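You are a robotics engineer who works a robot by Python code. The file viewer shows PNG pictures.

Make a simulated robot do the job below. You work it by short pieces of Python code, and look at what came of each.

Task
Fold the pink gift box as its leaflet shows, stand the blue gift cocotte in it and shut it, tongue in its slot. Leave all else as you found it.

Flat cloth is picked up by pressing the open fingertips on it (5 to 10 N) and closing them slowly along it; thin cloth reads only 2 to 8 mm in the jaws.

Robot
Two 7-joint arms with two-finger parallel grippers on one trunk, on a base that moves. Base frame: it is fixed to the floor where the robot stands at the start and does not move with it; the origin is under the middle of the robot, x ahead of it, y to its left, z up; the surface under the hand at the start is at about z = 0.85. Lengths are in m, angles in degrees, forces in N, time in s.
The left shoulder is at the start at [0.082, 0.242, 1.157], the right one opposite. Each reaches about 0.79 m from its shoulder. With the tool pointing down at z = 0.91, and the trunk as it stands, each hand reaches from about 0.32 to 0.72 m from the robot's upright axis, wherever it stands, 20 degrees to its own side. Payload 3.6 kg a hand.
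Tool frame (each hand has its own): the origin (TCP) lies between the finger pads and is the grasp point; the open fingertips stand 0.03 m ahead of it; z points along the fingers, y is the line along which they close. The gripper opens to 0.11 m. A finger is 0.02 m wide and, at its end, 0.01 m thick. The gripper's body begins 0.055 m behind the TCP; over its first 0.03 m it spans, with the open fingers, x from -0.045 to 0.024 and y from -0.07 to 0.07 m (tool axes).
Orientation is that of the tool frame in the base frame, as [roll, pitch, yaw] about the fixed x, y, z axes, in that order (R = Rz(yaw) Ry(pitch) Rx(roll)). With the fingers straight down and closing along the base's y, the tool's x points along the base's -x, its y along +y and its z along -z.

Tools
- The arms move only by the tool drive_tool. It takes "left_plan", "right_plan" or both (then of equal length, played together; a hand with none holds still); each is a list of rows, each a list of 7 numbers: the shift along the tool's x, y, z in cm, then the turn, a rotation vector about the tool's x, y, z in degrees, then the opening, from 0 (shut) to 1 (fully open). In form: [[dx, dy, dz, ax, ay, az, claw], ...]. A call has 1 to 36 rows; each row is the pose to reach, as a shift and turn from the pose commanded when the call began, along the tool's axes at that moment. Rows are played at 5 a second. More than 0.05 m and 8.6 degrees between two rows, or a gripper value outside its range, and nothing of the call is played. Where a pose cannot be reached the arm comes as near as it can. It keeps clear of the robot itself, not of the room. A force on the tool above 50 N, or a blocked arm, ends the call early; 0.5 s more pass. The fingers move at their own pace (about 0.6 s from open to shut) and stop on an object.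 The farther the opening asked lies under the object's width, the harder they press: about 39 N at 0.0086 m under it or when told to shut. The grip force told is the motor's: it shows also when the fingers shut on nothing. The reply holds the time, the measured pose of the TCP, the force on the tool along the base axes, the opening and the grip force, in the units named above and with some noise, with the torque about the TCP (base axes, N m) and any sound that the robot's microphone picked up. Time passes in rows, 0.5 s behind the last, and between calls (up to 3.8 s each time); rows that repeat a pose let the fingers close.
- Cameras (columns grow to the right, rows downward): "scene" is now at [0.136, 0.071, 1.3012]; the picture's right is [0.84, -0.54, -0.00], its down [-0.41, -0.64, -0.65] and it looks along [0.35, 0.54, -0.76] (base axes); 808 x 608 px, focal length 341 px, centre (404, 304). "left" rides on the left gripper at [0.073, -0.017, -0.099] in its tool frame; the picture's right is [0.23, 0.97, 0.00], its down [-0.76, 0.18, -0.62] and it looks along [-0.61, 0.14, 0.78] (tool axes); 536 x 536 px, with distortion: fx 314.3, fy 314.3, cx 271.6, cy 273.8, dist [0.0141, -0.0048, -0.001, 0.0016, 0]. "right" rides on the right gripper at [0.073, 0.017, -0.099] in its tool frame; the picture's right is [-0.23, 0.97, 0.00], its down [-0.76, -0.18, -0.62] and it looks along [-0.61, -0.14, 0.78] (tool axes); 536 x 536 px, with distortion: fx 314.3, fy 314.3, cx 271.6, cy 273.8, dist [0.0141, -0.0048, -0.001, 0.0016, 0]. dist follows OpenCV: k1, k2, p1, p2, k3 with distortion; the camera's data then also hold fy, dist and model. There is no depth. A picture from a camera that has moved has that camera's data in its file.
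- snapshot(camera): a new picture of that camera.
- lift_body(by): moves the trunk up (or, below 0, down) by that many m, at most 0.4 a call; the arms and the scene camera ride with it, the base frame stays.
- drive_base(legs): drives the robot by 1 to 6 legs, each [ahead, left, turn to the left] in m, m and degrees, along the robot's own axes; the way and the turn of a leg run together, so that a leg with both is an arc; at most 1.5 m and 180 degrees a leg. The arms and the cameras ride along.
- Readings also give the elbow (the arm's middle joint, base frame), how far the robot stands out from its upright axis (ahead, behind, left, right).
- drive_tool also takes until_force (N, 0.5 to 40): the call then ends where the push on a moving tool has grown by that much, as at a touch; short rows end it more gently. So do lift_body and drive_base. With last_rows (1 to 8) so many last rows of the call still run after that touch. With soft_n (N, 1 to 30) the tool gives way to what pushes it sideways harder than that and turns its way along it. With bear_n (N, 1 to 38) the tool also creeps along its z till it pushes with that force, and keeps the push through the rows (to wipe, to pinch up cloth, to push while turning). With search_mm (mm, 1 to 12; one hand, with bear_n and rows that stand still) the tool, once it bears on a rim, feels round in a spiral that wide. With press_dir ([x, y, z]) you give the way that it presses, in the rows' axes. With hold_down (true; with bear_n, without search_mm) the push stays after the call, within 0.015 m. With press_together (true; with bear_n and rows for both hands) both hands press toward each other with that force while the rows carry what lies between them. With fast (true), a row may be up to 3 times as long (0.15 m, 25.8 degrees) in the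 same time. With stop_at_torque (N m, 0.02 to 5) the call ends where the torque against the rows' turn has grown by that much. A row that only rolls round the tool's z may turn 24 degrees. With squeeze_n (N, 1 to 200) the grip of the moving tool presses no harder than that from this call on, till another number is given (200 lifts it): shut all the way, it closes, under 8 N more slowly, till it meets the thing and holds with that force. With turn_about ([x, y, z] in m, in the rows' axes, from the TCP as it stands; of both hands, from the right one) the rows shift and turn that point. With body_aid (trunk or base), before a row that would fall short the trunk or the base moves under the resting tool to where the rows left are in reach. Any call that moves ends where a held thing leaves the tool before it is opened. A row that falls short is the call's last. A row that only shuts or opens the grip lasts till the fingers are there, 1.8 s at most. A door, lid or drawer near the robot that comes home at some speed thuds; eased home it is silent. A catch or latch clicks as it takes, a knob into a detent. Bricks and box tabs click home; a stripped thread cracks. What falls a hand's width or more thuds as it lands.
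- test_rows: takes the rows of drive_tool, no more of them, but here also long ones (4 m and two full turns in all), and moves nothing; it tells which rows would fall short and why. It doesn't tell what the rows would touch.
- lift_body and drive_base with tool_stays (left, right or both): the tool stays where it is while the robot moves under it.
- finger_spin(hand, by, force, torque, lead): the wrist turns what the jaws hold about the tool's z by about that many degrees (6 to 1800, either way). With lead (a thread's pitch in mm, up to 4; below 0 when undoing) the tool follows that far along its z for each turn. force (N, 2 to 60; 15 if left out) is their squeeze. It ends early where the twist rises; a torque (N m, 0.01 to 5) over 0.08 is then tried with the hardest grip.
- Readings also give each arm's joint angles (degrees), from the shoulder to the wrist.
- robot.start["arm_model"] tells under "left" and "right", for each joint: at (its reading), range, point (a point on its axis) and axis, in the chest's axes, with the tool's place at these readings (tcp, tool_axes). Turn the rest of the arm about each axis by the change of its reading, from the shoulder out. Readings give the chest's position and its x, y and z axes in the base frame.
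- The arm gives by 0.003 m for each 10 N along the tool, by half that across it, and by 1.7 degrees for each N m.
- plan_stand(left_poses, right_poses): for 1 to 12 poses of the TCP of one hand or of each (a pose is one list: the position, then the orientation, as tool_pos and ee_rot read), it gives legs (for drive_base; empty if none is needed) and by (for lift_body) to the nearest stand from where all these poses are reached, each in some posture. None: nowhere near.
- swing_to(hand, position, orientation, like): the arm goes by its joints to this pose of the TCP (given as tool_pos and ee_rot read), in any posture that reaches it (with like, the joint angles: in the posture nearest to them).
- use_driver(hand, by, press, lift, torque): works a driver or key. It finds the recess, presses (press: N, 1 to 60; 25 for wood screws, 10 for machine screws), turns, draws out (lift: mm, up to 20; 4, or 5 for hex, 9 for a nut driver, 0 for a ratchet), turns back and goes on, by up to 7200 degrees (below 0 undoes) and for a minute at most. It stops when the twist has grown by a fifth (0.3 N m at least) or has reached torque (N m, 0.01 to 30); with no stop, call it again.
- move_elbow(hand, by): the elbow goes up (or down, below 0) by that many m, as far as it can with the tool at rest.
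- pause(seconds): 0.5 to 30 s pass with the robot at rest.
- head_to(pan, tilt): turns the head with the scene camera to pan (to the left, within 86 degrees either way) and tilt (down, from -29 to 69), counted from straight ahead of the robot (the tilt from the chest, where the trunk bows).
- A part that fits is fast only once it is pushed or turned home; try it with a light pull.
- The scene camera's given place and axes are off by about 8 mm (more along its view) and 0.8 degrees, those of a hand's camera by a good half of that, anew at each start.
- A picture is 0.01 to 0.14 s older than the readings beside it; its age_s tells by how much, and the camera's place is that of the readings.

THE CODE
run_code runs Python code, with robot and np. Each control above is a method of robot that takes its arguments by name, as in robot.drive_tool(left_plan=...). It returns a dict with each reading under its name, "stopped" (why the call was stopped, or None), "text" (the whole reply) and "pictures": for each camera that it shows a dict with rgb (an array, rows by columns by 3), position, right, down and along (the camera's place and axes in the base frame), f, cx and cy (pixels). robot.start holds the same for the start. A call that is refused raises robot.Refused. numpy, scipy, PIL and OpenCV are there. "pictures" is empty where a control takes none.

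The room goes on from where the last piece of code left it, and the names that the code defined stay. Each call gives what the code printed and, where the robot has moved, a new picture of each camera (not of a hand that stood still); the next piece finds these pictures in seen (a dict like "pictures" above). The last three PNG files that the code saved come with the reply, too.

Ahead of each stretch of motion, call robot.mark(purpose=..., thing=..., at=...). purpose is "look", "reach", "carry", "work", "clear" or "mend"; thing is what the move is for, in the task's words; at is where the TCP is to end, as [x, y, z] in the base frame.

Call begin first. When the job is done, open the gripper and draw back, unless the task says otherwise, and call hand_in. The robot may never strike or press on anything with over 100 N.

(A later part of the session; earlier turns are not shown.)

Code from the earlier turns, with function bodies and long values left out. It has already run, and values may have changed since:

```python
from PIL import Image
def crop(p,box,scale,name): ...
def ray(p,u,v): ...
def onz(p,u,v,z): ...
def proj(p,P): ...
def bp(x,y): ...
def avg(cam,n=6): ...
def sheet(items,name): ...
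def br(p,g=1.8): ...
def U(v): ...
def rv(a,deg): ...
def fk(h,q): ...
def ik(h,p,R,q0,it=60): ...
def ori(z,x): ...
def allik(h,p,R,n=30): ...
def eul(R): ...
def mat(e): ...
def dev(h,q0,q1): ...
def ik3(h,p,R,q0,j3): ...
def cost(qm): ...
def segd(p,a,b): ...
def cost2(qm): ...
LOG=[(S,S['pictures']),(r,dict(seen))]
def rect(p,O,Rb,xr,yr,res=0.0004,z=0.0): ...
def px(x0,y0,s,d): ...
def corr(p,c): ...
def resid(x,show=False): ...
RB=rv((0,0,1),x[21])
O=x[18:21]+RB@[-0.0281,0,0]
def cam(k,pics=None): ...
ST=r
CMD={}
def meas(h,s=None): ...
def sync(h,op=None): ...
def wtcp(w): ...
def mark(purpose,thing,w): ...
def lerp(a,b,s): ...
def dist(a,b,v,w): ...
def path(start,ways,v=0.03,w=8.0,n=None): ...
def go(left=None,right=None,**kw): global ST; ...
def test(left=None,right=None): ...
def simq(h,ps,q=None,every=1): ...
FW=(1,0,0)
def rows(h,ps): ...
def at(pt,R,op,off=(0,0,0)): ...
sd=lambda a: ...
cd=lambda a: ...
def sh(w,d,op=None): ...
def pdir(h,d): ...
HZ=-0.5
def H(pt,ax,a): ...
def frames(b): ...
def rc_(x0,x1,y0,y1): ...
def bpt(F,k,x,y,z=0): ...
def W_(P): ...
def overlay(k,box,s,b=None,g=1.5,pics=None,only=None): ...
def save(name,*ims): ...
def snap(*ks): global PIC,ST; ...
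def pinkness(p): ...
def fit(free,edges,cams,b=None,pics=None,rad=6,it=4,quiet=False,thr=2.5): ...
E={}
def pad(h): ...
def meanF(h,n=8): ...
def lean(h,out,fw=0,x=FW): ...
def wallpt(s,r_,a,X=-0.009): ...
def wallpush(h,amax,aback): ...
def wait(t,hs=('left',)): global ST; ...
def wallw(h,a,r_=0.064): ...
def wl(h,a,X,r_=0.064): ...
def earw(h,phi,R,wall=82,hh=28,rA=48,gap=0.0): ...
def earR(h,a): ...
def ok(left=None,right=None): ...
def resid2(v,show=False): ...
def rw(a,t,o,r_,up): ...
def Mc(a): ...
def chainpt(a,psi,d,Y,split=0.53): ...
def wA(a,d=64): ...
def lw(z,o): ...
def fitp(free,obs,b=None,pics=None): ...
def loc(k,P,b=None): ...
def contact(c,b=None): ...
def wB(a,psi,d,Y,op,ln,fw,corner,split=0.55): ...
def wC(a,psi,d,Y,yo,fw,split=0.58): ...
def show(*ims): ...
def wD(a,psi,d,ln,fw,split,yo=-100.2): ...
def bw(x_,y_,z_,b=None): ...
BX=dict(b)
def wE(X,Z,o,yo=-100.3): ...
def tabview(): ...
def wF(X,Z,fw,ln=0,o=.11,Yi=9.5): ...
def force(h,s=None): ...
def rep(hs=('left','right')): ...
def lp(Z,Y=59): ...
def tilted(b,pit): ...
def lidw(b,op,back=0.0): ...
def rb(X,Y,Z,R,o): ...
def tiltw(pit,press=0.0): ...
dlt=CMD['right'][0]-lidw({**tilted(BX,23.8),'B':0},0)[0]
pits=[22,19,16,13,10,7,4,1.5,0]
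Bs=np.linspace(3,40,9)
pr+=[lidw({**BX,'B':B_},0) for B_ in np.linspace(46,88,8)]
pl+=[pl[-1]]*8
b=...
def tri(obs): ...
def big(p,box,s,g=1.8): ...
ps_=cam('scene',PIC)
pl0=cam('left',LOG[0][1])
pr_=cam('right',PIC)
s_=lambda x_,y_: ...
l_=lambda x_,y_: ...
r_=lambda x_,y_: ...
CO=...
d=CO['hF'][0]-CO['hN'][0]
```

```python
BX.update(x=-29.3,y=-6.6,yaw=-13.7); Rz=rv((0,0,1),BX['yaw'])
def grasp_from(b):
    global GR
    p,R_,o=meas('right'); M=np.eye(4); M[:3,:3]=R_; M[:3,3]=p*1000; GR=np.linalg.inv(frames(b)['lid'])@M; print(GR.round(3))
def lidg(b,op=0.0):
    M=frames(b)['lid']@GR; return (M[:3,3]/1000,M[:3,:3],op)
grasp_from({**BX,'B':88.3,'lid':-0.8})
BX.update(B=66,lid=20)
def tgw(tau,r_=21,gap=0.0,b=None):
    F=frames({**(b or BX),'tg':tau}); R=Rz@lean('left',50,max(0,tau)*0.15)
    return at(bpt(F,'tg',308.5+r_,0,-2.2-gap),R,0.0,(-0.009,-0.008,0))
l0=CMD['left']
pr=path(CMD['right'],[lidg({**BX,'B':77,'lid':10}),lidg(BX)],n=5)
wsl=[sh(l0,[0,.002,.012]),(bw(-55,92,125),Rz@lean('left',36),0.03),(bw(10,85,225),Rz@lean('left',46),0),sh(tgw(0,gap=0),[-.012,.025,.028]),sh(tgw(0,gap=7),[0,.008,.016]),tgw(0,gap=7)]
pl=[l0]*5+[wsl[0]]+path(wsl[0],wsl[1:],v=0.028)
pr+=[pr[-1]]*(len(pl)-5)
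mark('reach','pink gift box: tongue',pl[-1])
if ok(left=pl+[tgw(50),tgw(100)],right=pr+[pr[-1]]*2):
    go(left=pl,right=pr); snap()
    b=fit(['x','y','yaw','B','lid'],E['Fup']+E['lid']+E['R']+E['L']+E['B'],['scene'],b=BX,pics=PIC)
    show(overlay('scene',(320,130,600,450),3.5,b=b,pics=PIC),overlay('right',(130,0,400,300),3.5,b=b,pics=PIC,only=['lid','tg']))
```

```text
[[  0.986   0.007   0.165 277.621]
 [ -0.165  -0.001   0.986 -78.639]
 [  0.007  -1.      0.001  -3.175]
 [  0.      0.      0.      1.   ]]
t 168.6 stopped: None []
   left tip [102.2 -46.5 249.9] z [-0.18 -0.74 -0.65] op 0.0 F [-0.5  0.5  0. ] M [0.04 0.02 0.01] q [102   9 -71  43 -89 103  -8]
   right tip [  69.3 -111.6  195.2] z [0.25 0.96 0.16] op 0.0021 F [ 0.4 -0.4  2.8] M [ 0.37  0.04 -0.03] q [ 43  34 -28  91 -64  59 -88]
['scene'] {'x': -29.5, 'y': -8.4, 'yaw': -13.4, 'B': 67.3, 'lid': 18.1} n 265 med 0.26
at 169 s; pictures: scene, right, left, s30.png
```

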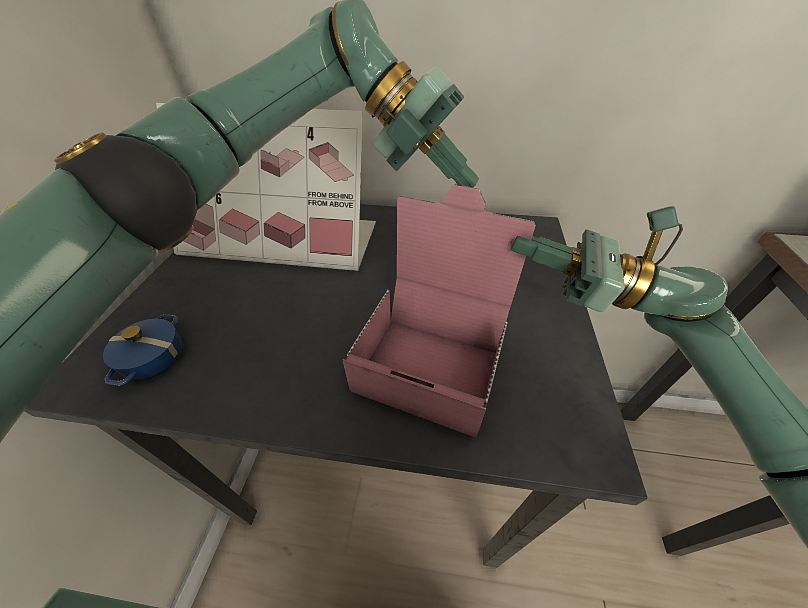

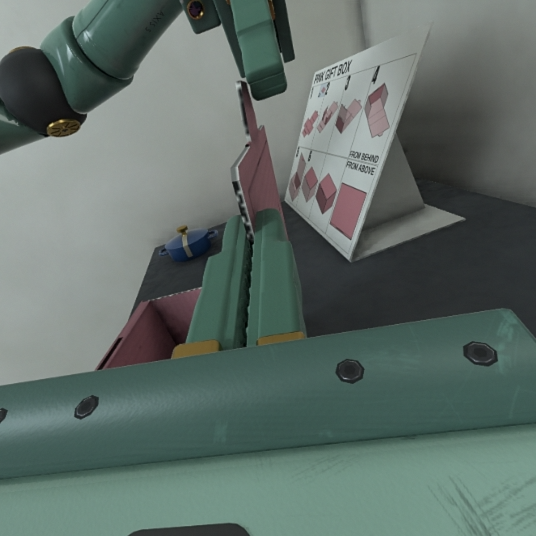

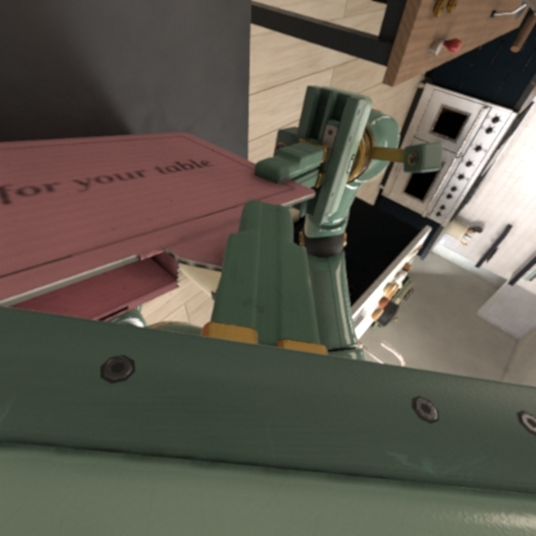

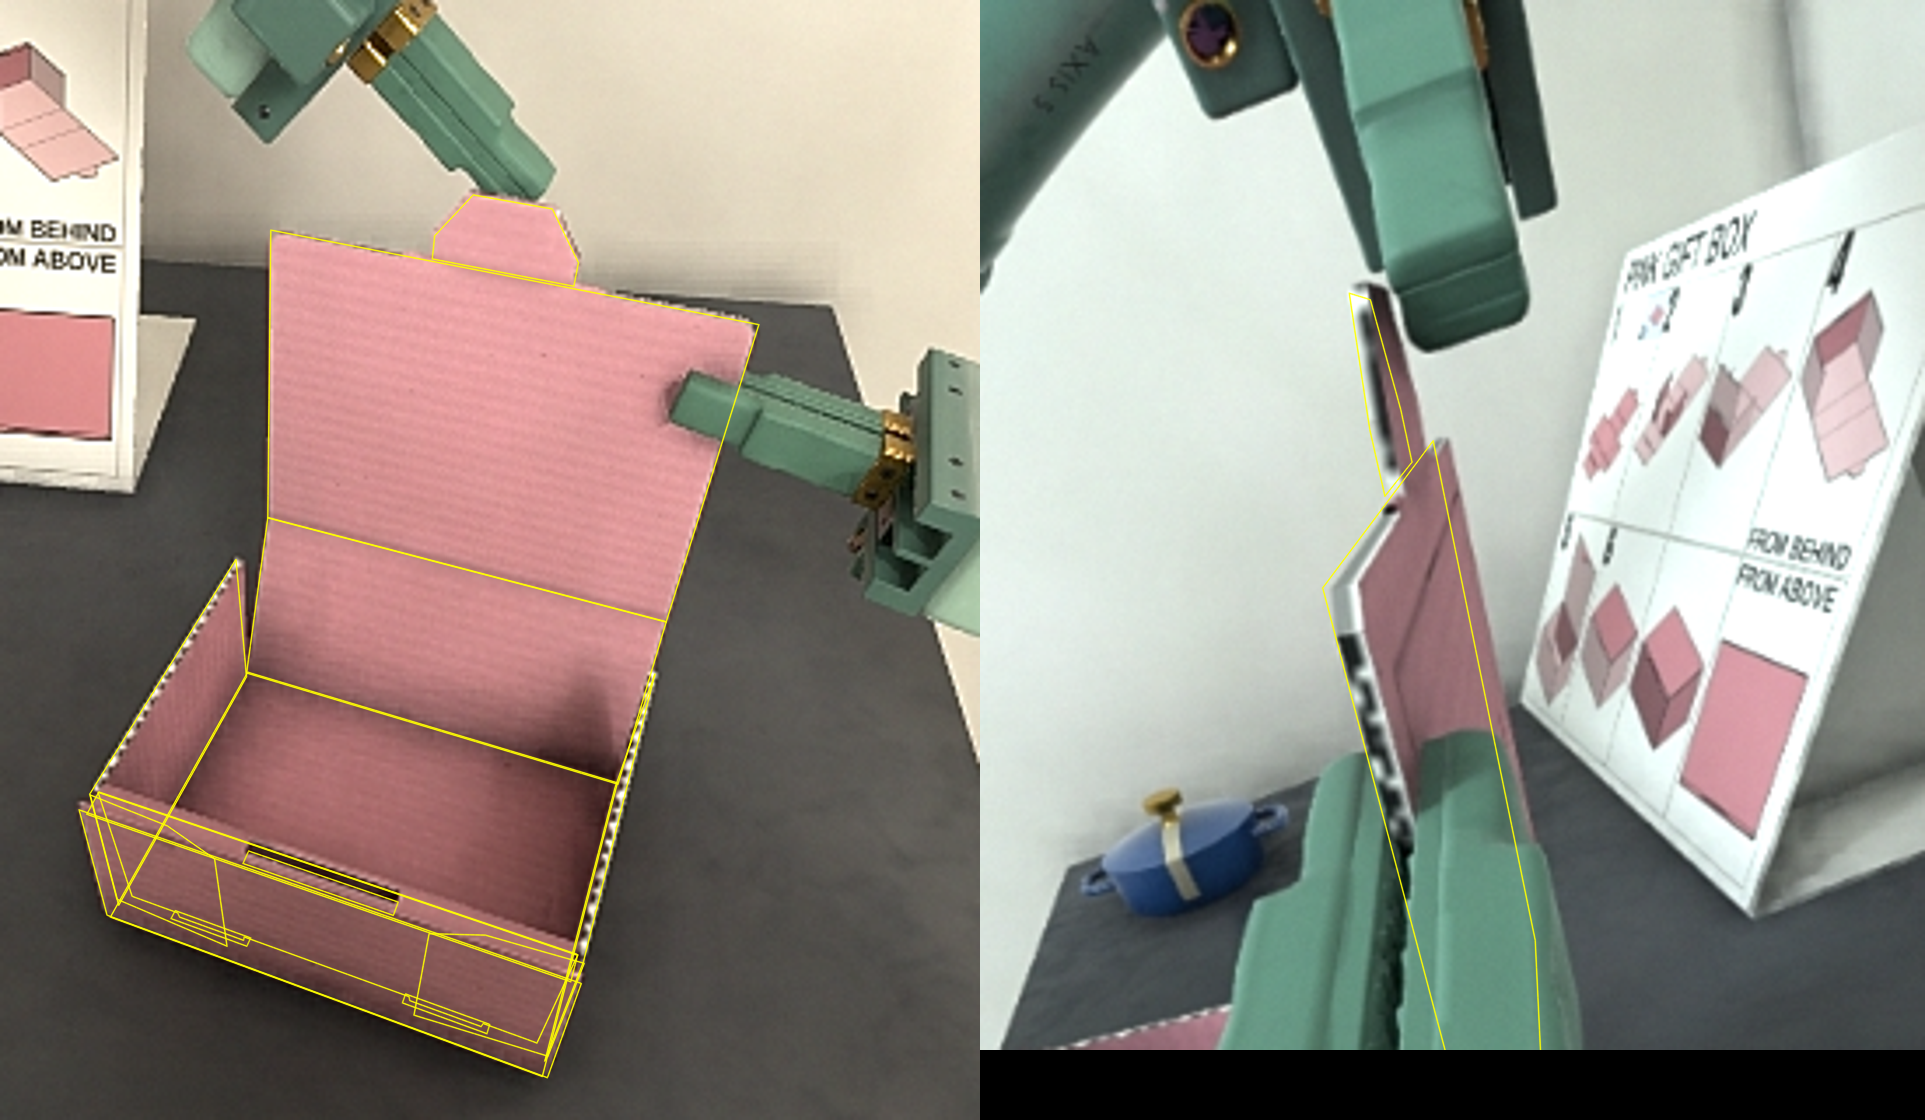

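```python
BX.update(x=b['x']+.5,y=b['y'],yaw=b['yaw'],B=b['B'],lid=b['lid'])
pl=[tgw(t,19.5) for t in np.linspace(0,100,9)]
mark('work','pink gift box: fold the tongue',pl[-1]); go(left=pl); snap()
E['tg']=[('tg',(318,28*s),(336.4,15*s)) for s in (1,-1)]+[('tg',(336.4,15),(336.4,-15))]
b=fit(['x','y','yaw','B','lid'],E['Fup']+E['lid']+E['R']+E['L']+E['B'],['scene'],b={**BX,'tg':95},pics=PIC)
show(overlay('scene',(380,130,560,300),5,b=b,pics=PIC),overlay('right',(130,0,400,300),3.5,b=b,pics=PIC,only=['lid','tg']))
```

```text
t 170.7 stopped: None []
   left tip [ 76.2 -38.8 233.3] z [ 0.08 -0.78 -0.62] op 0.0 F [ 0.9 -1.2  2.1] M [-0.07  0.01  0.04] q [ 92  25 -65  82 -96  77  23]
   right tip [  67.7 -110.4  193.7] z [0.24 0.96 0.16] op 0.0021 F [-0.6  0.   2.3] M [0.06 0.03 0.17] q [ 43  34 -28  91 -64  59 -88]
['scene'] {'x': -30.6, 'y': -8.8, 'yaw': -12.9, 'B': 67.5, 'lid': 18.2} n 264 med 0.25
at 171 s; pictures: scene, left, s31.png
```

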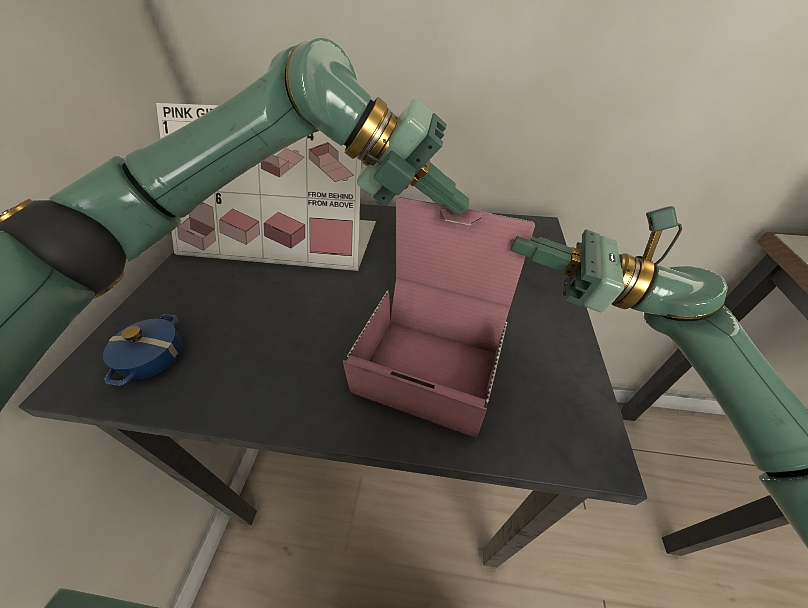

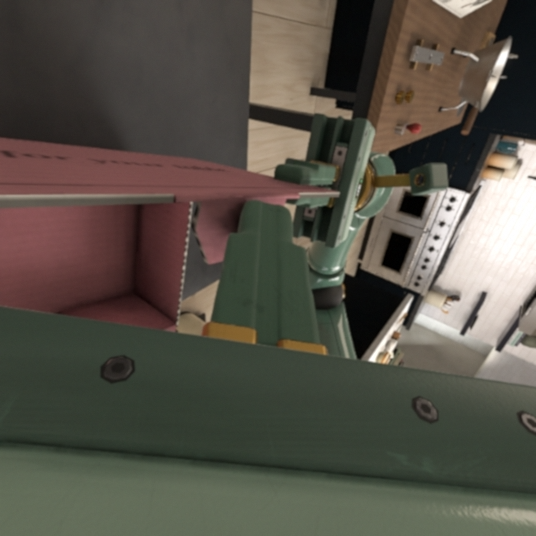

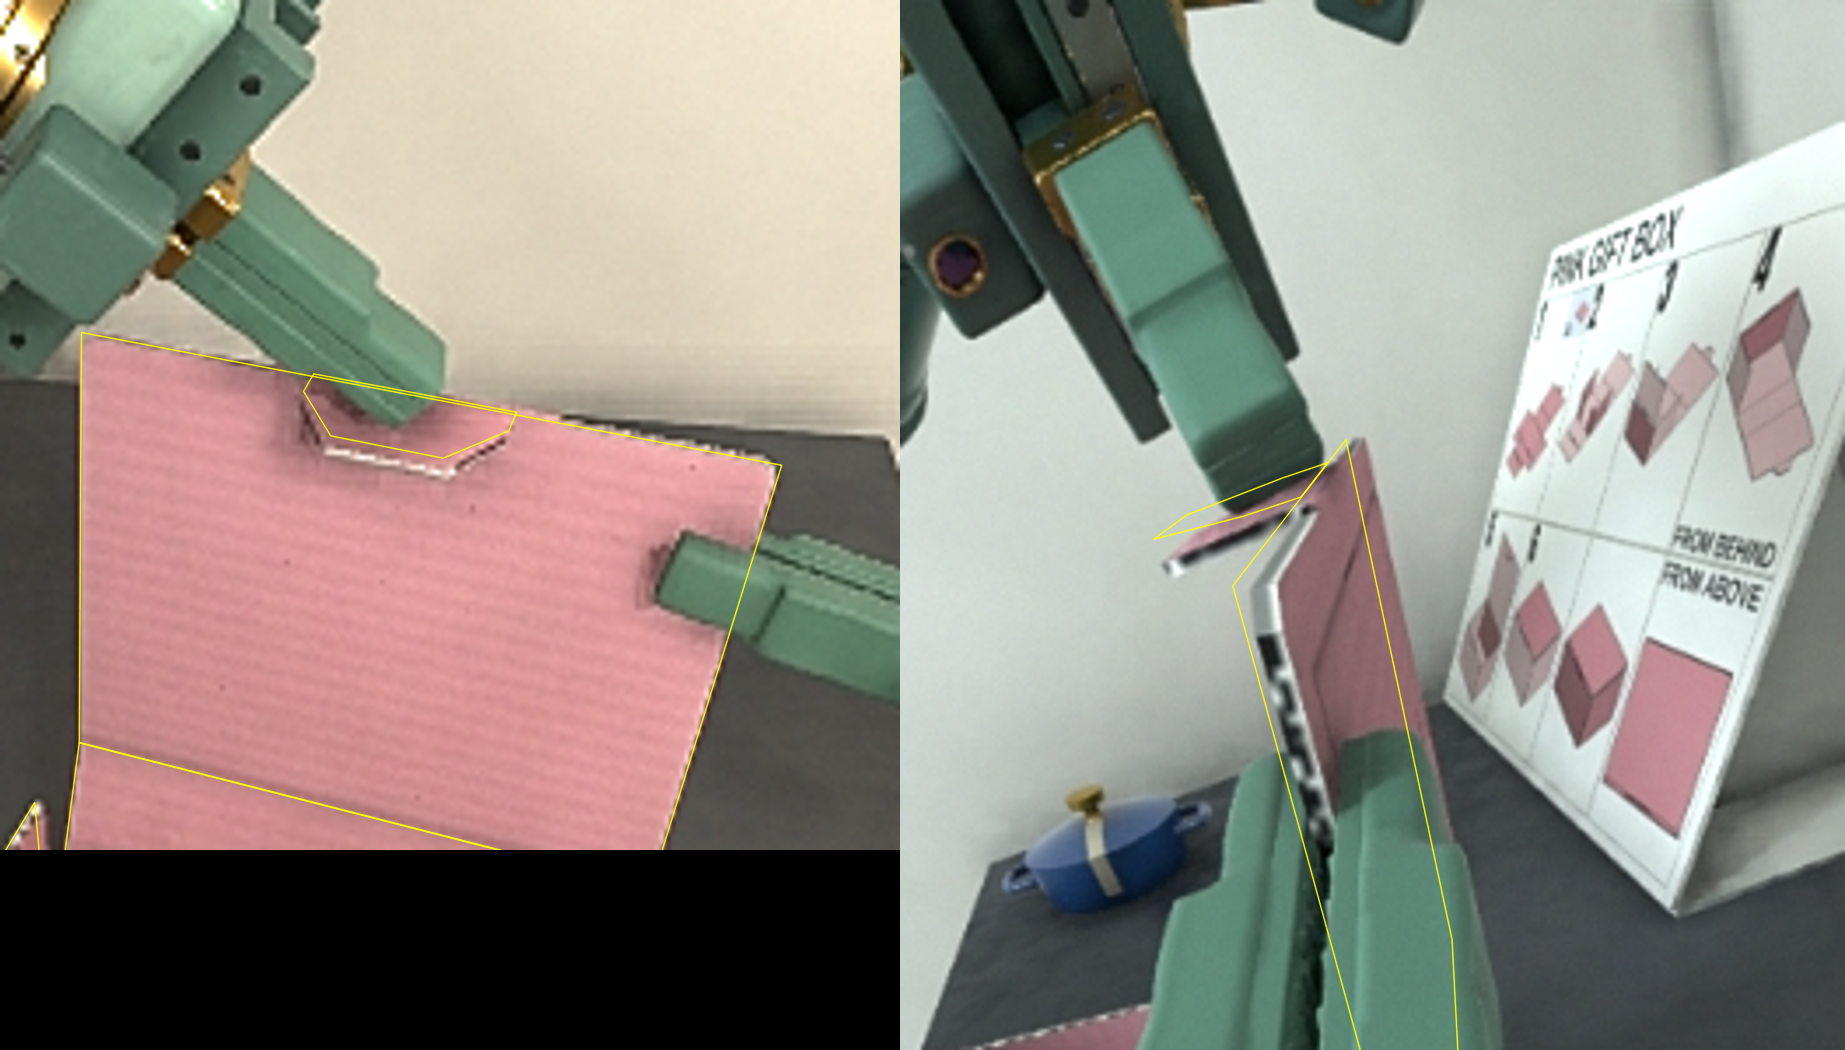

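```python
import inspect
snap()
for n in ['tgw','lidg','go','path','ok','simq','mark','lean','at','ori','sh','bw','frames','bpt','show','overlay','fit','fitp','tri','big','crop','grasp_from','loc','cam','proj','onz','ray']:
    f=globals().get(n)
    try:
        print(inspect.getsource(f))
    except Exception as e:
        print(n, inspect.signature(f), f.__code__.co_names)
print(CMD); print(BX); print(b)
from PIL import Image
for k in PIC: Image.fromarray(PIC[k]['rgb']).save(f'/tmp/{k}.png')
```

```text
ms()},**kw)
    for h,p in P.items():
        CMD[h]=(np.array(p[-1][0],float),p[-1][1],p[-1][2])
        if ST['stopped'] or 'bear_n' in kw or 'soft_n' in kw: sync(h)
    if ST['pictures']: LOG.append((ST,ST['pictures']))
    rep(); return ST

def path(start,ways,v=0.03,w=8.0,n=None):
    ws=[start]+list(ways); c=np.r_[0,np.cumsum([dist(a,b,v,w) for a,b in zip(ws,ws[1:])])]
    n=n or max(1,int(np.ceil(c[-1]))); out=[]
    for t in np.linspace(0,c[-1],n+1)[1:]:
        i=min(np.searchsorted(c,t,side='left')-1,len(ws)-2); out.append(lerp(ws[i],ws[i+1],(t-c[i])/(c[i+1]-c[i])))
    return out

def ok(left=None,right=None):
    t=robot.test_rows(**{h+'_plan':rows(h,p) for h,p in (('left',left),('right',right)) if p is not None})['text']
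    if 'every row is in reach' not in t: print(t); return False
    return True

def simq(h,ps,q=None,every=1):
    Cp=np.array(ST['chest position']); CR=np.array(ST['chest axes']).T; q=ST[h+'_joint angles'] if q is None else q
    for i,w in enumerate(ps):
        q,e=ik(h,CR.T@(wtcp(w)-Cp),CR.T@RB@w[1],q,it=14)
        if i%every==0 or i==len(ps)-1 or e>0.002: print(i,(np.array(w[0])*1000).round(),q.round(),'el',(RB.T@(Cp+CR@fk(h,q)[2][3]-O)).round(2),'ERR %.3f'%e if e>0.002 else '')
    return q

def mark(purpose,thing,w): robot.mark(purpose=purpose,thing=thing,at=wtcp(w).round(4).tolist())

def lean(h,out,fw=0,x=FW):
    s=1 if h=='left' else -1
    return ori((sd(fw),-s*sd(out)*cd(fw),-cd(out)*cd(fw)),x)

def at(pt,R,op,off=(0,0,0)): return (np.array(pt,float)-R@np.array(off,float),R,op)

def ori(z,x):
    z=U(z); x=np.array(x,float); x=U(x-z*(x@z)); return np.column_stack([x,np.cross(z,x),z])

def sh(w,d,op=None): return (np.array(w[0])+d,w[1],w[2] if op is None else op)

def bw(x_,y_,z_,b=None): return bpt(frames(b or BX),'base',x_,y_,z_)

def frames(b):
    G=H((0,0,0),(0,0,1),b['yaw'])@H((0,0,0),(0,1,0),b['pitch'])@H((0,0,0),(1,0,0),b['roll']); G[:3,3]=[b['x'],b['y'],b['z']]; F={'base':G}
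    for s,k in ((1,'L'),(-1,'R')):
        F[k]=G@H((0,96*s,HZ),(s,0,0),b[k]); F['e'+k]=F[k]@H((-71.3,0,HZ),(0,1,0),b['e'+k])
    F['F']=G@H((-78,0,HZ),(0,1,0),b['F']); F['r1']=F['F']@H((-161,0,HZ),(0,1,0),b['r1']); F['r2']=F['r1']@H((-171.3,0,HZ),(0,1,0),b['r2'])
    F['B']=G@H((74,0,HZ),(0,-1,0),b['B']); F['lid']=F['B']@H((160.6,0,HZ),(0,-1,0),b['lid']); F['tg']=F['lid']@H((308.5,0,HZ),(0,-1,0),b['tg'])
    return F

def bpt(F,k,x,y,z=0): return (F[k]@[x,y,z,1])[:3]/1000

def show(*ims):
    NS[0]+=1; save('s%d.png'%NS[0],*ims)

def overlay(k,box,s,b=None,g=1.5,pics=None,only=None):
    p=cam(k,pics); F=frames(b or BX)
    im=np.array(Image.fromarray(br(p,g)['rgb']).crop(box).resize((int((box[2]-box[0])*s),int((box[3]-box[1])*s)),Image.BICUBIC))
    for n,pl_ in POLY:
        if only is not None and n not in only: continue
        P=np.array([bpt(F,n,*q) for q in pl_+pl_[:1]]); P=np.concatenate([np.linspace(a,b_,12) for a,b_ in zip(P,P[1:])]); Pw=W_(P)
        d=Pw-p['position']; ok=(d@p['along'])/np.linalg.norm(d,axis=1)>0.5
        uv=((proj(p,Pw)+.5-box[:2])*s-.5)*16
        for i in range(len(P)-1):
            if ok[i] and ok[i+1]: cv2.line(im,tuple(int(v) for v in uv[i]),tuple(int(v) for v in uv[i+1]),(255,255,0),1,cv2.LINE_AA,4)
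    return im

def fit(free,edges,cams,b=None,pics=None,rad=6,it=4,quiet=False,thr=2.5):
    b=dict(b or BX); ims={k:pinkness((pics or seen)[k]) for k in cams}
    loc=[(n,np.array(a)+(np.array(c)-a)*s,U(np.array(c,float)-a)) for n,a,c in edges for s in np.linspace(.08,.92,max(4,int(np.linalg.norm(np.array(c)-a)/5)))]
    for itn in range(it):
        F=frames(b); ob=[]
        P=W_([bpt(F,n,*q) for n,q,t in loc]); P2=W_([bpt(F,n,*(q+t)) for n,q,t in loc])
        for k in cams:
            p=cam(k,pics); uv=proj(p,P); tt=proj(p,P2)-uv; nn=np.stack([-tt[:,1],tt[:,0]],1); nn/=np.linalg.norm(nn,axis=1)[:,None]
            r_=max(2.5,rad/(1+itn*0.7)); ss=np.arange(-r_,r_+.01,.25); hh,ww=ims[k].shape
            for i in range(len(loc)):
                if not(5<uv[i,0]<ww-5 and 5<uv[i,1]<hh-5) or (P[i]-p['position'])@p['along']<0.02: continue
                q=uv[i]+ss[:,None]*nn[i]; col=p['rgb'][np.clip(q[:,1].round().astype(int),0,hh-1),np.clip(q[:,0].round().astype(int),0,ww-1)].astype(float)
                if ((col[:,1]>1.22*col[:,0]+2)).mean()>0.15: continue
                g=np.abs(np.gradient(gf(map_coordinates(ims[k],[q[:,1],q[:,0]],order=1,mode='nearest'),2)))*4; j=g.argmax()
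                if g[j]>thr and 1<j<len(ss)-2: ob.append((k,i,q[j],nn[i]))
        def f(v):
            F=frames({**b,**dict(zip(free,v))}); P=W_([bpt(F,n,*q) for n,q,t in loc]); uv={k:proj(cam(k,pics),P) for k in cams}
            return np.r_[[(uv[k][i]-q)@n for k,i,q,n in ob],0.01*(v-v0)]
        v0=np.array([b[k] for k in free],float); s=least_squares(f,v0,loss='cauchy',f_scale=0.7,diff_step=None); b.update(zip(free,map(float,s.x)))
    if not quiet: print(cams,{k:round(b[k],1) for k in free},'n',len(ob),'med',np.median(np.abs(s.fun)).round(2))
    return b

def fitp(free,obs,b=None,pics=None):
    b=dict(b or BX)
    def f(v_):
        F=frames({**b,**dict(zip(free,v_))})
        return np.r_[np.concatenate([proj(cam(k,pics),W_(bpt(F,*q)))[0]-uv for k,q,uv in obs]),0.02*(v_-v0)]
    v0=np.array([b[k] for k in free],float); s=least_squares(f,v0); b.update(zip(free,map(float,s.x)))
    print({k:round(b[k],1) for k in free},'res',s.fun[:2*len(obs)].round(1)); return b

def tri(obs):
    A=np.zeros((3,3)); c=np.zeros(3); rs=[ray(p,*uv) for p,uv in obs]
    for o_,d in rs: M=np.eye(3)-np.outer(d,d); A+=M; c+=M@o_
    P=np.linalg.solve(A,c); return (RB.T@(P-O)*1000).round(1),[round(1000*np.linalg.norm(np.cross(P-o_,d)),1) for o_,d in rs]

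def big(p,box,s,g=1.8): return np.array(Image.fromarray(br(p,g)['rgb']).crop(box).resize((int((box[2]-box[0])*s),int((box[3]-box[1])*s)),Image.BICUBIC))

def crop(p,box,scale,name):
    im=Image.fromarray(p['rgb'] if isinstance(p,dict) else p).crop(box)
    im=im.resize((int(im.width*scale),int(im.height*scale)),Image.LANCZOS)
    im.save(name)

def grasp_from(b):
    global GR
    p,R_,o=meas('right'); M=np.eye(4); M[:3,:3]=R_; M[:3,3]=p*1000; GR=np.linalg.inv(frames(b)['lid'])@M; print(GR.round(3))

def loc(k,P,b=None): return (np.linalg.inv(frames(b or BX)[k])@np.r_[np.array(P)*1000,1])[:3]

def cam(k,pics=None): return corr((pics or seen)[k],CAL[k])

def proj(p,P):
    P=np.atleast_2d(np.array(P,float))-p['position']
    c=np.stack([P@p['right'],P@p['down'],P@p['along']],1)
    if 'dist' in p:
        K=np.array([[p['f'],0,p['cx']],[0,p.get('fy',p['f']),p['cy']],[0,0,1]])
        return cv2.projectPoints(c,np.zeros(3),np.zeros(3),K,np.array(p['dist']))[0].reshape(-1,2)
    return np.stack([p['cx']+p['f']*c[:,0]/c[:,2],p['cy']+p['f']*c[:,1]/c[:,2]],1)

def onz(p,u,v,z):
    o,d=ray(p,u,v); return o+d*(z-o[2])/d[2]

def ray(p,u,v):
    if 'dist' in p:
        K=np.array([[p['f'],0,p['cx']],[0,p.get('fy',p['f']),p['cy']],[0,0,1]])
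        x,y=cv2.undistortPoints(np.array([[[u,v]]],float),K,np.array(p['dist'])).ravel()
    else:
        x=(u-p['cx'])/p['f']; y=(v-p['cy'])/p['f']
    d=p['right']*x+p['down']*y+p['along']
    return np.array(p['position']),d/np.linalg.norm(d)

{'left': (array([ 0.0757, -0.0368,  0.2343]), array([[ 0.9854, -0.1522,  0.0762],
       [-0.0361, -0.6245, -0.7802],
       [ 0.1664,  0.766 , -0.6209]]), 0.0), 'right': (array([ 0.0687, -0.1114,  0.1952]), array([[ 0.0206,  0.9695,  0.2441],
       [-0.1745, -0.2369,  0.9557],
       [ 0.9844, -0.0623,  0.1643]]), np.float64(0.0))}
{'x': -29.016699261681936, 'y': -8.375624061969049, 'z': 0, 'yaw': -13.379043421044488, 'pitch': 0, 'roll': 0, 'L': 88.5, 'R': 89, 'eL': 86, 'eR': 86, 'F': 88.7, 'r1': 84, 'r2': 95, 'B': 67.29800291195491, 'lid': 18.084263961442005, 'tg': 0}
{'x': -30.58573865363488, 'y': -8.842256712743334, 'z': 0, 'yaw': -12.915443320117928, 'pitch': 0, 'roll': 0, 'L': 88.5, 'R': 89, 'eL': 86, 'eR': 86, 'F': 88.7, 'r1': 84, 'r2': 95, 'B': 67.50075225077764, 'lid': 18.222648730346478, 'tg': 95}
at 171 s; pictures: scene.png, left.png, right.png
```

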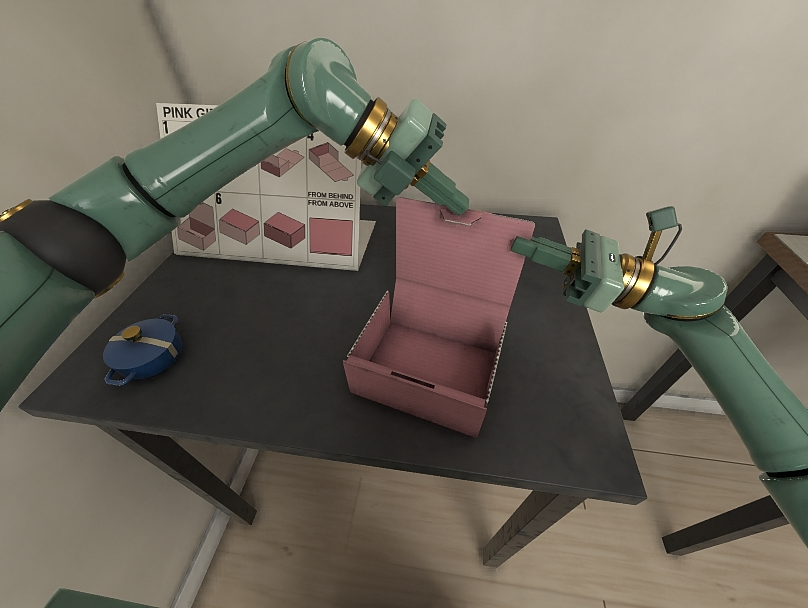

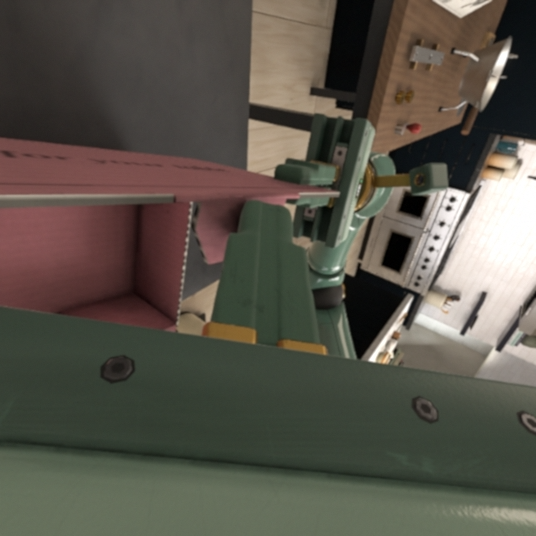

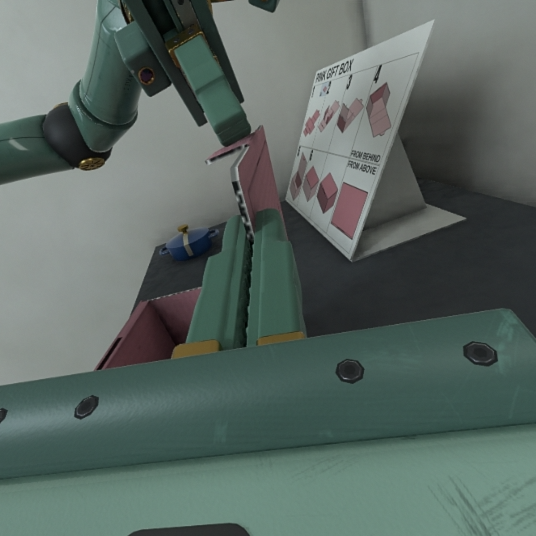

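```python
print(FW, Rz, HZ, GR)
show(big(PIC['scene'],(80,290,220,410),6,1.3))
```

```text
(1, 0, 0) [[ 0.9715  0.2368  0.    ]
 [-0.2368  0.9715  0.    ]
 [ 0.      0.      1.    ]] -0.5 [[  0.9863   0.0074   0.1647 277.6206]
 [ -0.1647  -0.0005   0.9863 -78.6394]
 [  0.0074  -1.       0.0007  -3.1746]
 [  0.       0.       0.       1.    ]]
at 171 s; pictures: s32.png
```

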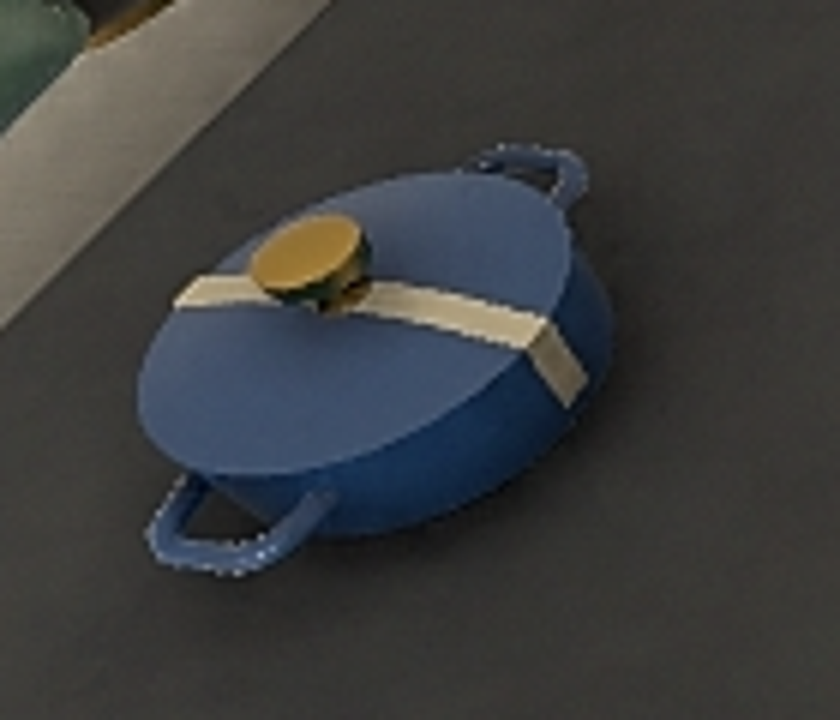

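```python
BX.update(tg=0)
print([ (t,(tgw(t,19.5)[0]*1000).round()) for t in (103,80,55,40)])
Rg=rv((0,0,1),-10)@lean('left',0)
print(Rg.round(2))
pre=(np.array([-0.057,0.452,0.105]),Rg,0.055)
w1=tgw(78,19.5); w2=tgw(50,19.5,4)
w2=(w2[0],CMD['left'][1],0.0); w1=(w1[0],CMD['left'][1],0.0)
mid=lerp(w2,pre,0.25); mid=(np.array([0.06,0.09,0.27]),mid[1],0.01)
mid2=lerp(w2,pre,0.75); mid2=(np.array([-0.035,0.35,0.19]),mid2[1],0.045)
P=path(CMD['left'],[w1,w2],v=0.008)+path(w2,[sh(w2,(0,0.02,0.015)),mid,mid2,pre],v=0.038)
print(len(P)); q=simq('left',P,every=3); print(ok(left=P))
Re=rv((0,0,1),77)@Rg
dn=(np.array([-0.057,0.455,0.045]),Rg,0.055)
ce=bw(4,0,0,b)
P2=path(pre,[dn,sh(dn,(0,0,0.05)),(np.array([-0.03,0.2,0.16]),rv((0,0,1),45)@Rg,0),(ce+(0,0,0.16),Re,0),(ce+(0,0,0.047),Re,0)])
simq('left',P2,q,every=3)
```

```text
[(103, array([ 76., -37., 233.])), (80, array([ 77., -37., 241.])), (55, array([ 81., -39., 248.])), (40, array([ 85., -40., 250.]))]
[[ 0.98 -0.17  0.  ]
 [-0.17 -0.98  0.  ]
 [ 0.    0.   -1.  ]]
18
0 [ 77. -37. 241.] [ 93.  26. -66.  81. -95.  77.  23.] el [-0.13  0.33  0.28] 
3 [ 82.  -8. 267.] [ 99.  28. -69.  79. -90.  81.  19.] el [-0.13  0.35  0.31] 
6 [ 56. 101. 267.] [107.  41. -77.  85. -91.  94.  11.] el [-0.17  0.41  0.35] 
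9 [ 19. 202. 236.] [111.  54. -84.  93. -95. 103.   2.] el [-0.22  0.46  0.35] 
12 [-18. 303. 205.] [ 116.   66.  -91.   99. -104.  112.  -10.] el [-0.27  0.5   0.35] 
15 [-45. 395. 152.] [ 114.   76.  -96.  101. -117.  115.  -22.] el [-0.32  0.52  0.33] 
17 [-57. 452. 105.] [ 109.   80.  -97.  101. -124.  112.  -26.] el [-0.34  0.53  0.32] 
True
0 [-57. 453.  76.] [ 104.   80.  -97.  100. -123.  106.  -23.] el [-0.34  0.53  0.31] 
3 [-56. 449.  97.] [ 104.   80.  -93.  101. -125.  111.  -24.] el [-0.34  0.53  0.31] 
6 [-47. 365. 118.] [ 106.   72.  -92.  108. -125.  114.    4.] el [-0.3   0.51  0.32] 
9 [-39. 281. 139.] [ 110.   61.  -93.  111. -121.  115.   33.] el [-0.25  0.48  0.34] 
12 [-30. 197. 160.] [ 114.   48.  -95.  109. -116.  113.   60.] el [-0.19  0.43  0.36] 
15 [-29. 110. 160.] [ 115.   33.  -96.  105. -112.  108.   84.] el [-0.15  0.37  0.38] 
18 [-27.  23. 160.] [ 116.   18.  -97.   96. -109.  105.  105.] el [-0.12  0.29  0.39] 
21 [-27. -10. 105.] [ 111.   13. -100.   93. -110.   98.  115.] el [-0.11  0.26  0.36] 
23 [-27. -10.  47.] [ 105.   12. -103.   92. -113.   93.  118.] el [-0.11  0.26  0.33]
at 171 s; pictures: scene
```

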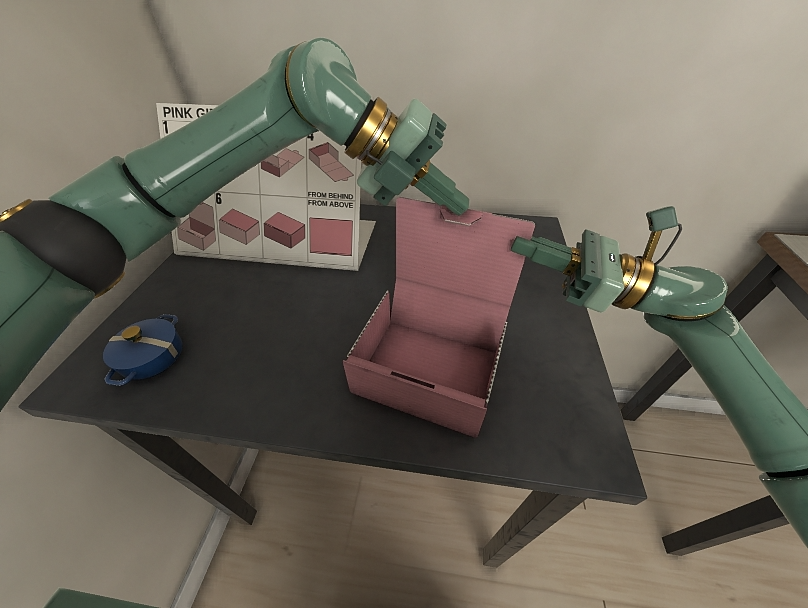

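```python
c=cam('scene',PIC)
for uv in [(260,452),(238,520),(205,607)]:
    print(uv,(RB.T@(onz(c,*uv,0)-O)).round(3))
for h in ('left','right'):
    m=robot.start['arm_model'][h]
    print([j['range'] for j in m['joints']] if 'joints' in m else m)
print({k:ST[k] for k in ST if 'elbow' in k or 'stands' in k or 'chest' in k})
print((RB.T@(np.array(ST['left_elbow'])-O)).round(3) if 'left_elbow' in ST else '')
print(robot.test_rows(left_plan=rows('left',P))['text'])
show(big(PIC['scene'],(120,420,320,608),4,1.5))
```

```text
(260, 452) [ 0.075  0.602 -0.851]
(238, 520) [-0.146  0.578 -0.851]
(205, 607) [-0.365  0.569 -0.851]
{'at': [92.52, 36.83, 73.08, 116.37, 27.3, 145.88, -31.59], 'range': [[-66.0, 170.0], [-23.0, 147.0], [-147.0, 147.0], [2.0, 144.0], [-164.0, 164.0], [-164.0, 164.0], [-172.0, 172.0]], 'point': [[0.0194, 0.1734, 0.0002], [0.0194, 0.2414, 0.0002], [0.0942, 0.2976, 0.0036], [0.2517, 0.4508, 0.0191], [0.1839, 0.5151, 0.044], [0.0116, 0.5973, 0.0874], [0.0211, 0.5973, 0.0332]], 'axis': [[0.0, -1.0, -0.0002], [-0.0445, -0.0002, 0.999], [-0.7996, -0.5995, -0.0357], [0.1317, -0.2332, 0.9635], [0.8801, -0.4198, -0.2219], [0.3603, -0.7378, 0.5708], [-0.1729, -0.0003, 0.9849]], 'slides': [False, False, False, False, False, False, False], 'tcp': [0.0444, 0.5973, -0.0997], 'tool_axes': [[-0.9849, 0.0, -0.1729], [0.0, 1.0, 0.0003], [0.1729, 0.0003, -0.9849]]}
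{'at': [117.3, 7.01, -104.13, 84.7, -100.6, 96.21, -135.17], 'range': [[-66.0, 170.0], [-23.0, 147.0], [-147.0, 147.0], [2.0, 144.0], [-164.0, 164.0], [-164.0, 164.0], [-172.0, 172.0]], 'point': [[0.0194, -0.1739, 0.0001], [0.0194, -0.242, 0.0001], [0.1019, -0.2534, 0.0428], [0.3008, -0.252, 0.1375], [0.3533, -0.1709, 0.1402], [0.4116, 0.0146, 0.1168], [0.4211, 0.0146, 0.0626]], 'axis': [[0.0, -1.0, -0.0002], [0.459, 0.0002, -0.8884], [0.8818, -0.1221, 0.4556], [-0.4187, 0.242, 0.8753], [0.2976, 0.9472, -0.1195], [-0.5147, 0.6143, -0.5981], [0.1727, 0.0, -0.985]], 'slides': [False, False, False, False, False, False, False], 'tcp': [0.4444, 0.0146, -0.0704], 'tool_axes': [[-0.985, 0.0003, -0.1727], [0.0003, 1.0, 0.0], [0.1727, 0.0, -0.985]]}
{'left_elbow': [0.1969, 0.5291, 1.1279], 'right_elbow': [0.3556, -0.2172, 0.9488], 'stands out': [0.668, 0.301, 0.428, 0.479], 'chest position': [0.0344, 0.0902, 1.1615], 'chest axes': [[0.918, 0.3574, -0.1717], [-0.3628, 0.9319, 0.0002], [0.16, 0.0621, 0.9852]]}
[-0.128  0.333  0.277]
every row is in reach
at 171 s; pictures: scene, s33.png
```

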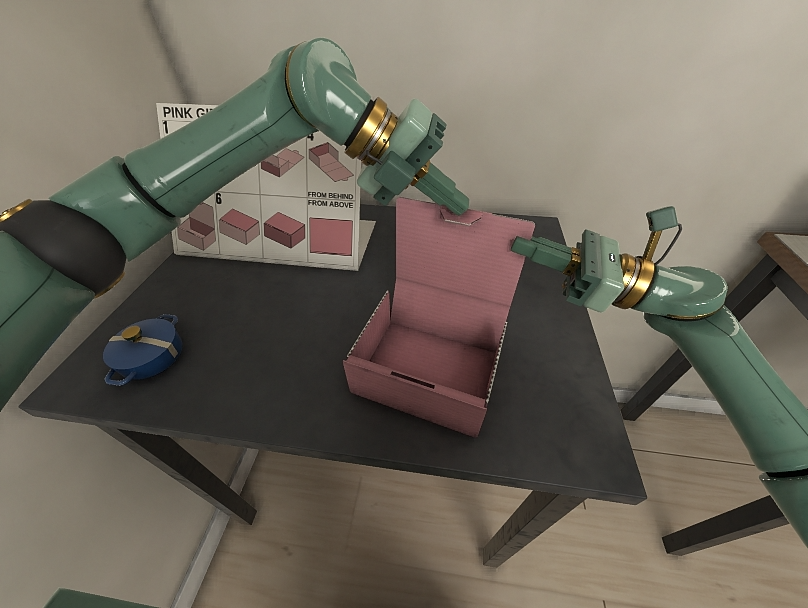

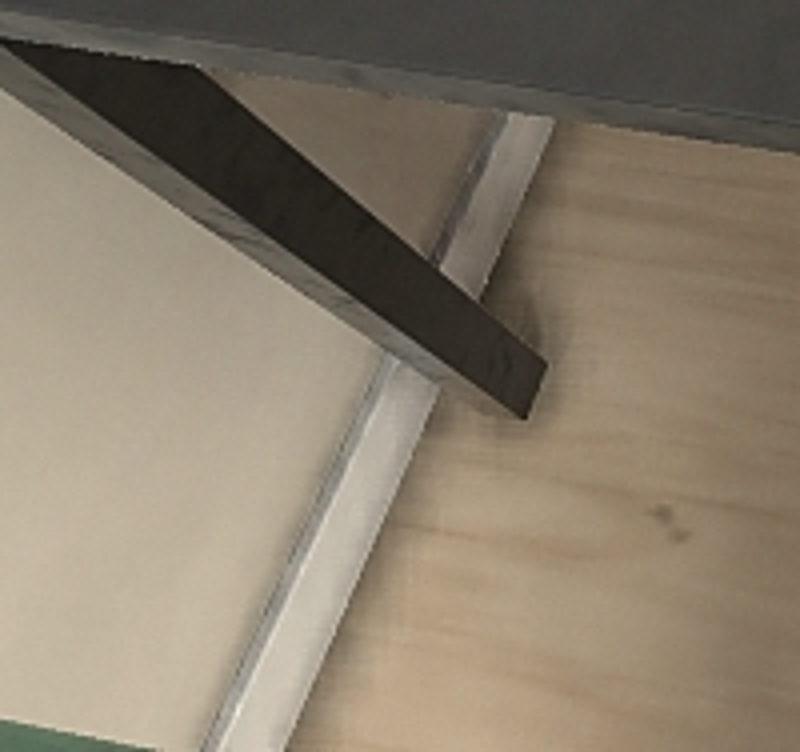

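```python
for uv in [(258.4,449.6),(229.4,516),(190.8,607)]:
    print(uv,(RB.T@(onz(c,*uv,0)-O)).round(3))
for fw_,yw in ((-15,0),(-20,0),(-15,-25),(-20,-25)):
    Rg=rv((0,0,1),yw)@lean('left',0,fw_)
    kn=np.array([-0.057,0.453,0.046])
    pre=(kn-0.06*Rg[:,2],Rg,0.055)
    mid=lerp(w2,pre,0.3); mid=(np.array([0.06,0.09,0.27]),mid[1],0.01)
    mid2=lerp(w2,pre,0.85); mid2=(np.array([-0.015,0.35,0.18]),mid2[1],0.045)
    P=path(CMD['left'],[w1,w2],v=0.008)+path(w2,[sh(w2,(0,0.02,0.015)),mid,mid2,pre],v=0.038)
    print(fw_,yw,len(P)); q=simq('left',P,every=6)
    Re=rv((0,0,1),77)@Rg
    dn=(kn,Rg,0.055)
    P2=path(pre,[dn,sh(dn,(0,0,0.05)),(np.array([-0.03,0.2,0.16]),rv((0,0,1),45)@Rg,0),(ce+(0,0,0.16),Re,0),(ce+(0,0,0.047),Re,0)])
    simq('left',P2,q,every=12)
```

```text
(258.4, 449.6) [ 0.083  0.612 -0.851]
(229.4, 516) [-0.139  0.612 -0.851]
(190.8, 607) [-0.371  0.61  -0.851]
-15 0 18
0 [ 77. -37. 241.] [ 93.  26. -66.  81. -95.  77.  23.] el [-0.13  0.33  0.28] 
6 [ 57.  99. 267.] [110.  37. -80.  79. -91. 100.  10.] el [-0.16  0.39  0.36] 
12 [ -1. 301. 197.] [ 120.   55. -102.   85. -104.  121.  -12.] el [-0.23  0.46  0.37] 
17 [-41. 453. 104.] [ 117.   66. -113.   82. -121.  122.  -28.] el [-0.27  0.5   0.34] 
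0 [-49. 453.  76.] [ 112.   67. -110.   84. -120.  118.  -25.] el [-0.27  0.5   0.33] 
12 [-30. 196. 160.] [ 111.   49.  -94.   99. -104.  112.   60.] el [-0.2   0.44  0.35] 
23 [-27. -10.  47.] [  97.   22.  -95.   96. -110.   84.  125.] el [-0.12  0.31  0.29] 
-20 0 18
0 [ 77. -37. 241.] [ 93.  26. -66.  81. -95.  77.  23.] el [-0.13  0.33  0.28] 
6 [ 57.  99. 267.] [110.  36. -80.  77. -90. 102.   9.] el [-0.16  0.39  0.36] 
12 [ -1. 301. 197.] [ 121.   52. -105.   81. -104.  125.  -16.] el [-0.22  0.45  0.38] 
17 [-36. 453. 102.] [ 117.   60. -117.   75. -119.  126.  -33.] el [-0.25  0.48  0.35] 
0 [-46. 453.  75.] [ 113.   63. -114.   78. -119.  122.  -29.] el [-0.25  0.49  0.33] 
12 [-30. 196. 160.] [ 110.   49.  -94.   96. -100.  113.   56.] el [-0.2   0.44  0.35] 
23 [-27. -10.  47.] [  95.   25.  -93.   97. -108.   81.  124.] el [-0.13  0.33  0.28] 
-15 -25 18
0 [ 77. -37. 241.] [ 93.  26. -66.  81. -95.  77.  23.] el [-0.13  0.33  0.28] 
6 [ 58.  98. 267.] [111.  36. -81.  76. -90. 103.  -0.] el [-0.15  0.38  0.36] 
12 [  0. 298. 198.] [ 123.   52. -105.   84. -106.  123.  -31.] el [-0.22  0.45  0.38] 
17 [-43. 446. 104.] [ 119.   65. -115.   88. -124.  121.  -46.] el [-0.27  0.5   0.35] 
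0 [-50. 450.  76.] [ 114.   67. -113.   90. -125.  117.  -43.] el [-0.27  0.5   0.33] 
12 [-30. 196. 160.] [ 114.   44.  -99.   95. -105.  117.   33.] el [-0.18  0.42  0.36] 
23 [-27. -10.  47.] [  99.   18.  -98.   89. -103.   88.   94.] el [-0.11  0.29  0.3 ] 
-20 -25 18
0 [ 77. -37. 241.] [ 93.  26. -66.  81. -95.  77.  23.] el [-0.13  0.33  0.28] 
6 [ 58.  97. 267.] [111.  34. -82.  74. -90. 105.  -2.] el [-0.15  0.38  0.37] 
12 [  0. 297. 198.] [ 124.   49. -108.   81. -105.  126.  -34.] el [-0.21  0.44  0.39] 
17 [-38. 444. 102.] [ 120.   60. -119.   83. -124.  124.  -48.] el [-0.25  0.48  0.36] 
0 [-47. 449.  75.] [ 116.   62. -117.   85. -124.  120.  -46.] el [-0.25  0.49  0.34] 
12 [-30. 196. 160.] [ 114.   42. -100.   91. -101.  120.   28.] el [-0.18  0.41  0.36] 
23 [-27. -10.  47.] [  97.   20.  -96.   87. -100.   88.   90.] el [-0.12  0.3   0.29]
at 171 s; pictures: none, as the robot has not moved
```

```python
Rg=lean('left',0,-12)
kn=np.array([-0.057,0.453,0.046])
pre=(kn-0.05*Rg[:,2],Rg,0.055)
mid=lerp(w2,pre,0.3); mid=(np.array([0.06,0.09,0.275]),mid[1],0.01)
mid2=lerp(w2,pre,0.85); mid2=(np.array([-0.02,0.36,0.18]),mid2[1],0.045)
P=path(CMD['left'],[w1,w2],v=0.008)+path(w2,[sh(w2,(0,0.02,0.015)),mid,mid2,sh(pre,(0.004,-0.012,0.025)),pre],v=0.033)
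mark('reach','blue gift cocotte',(kn,Rg,0))
if ok(left=P): go(left=P,squeeze_n=200)
snap()
```

```text
t 175.5 stopped: None []
   left tip [-46.7 451.5  94.2] z [-0.21 -0.   -0.98] op 0.0551 F [ 0.2 -0.4 -0.5] M [ 0.   -0.05  0.  ] q [ 112   69 -105   87 -124  121  -24]
   right tip [  68.1 -110.2  193.7] z [0.24 0.96 0.16] op 0.0021 F [0.2 0.  1.5] M [0.13 0.13 0.07] q [ 43  34 -28  92 -64  59 -88]
at 175 s; pictures: scene, left
```

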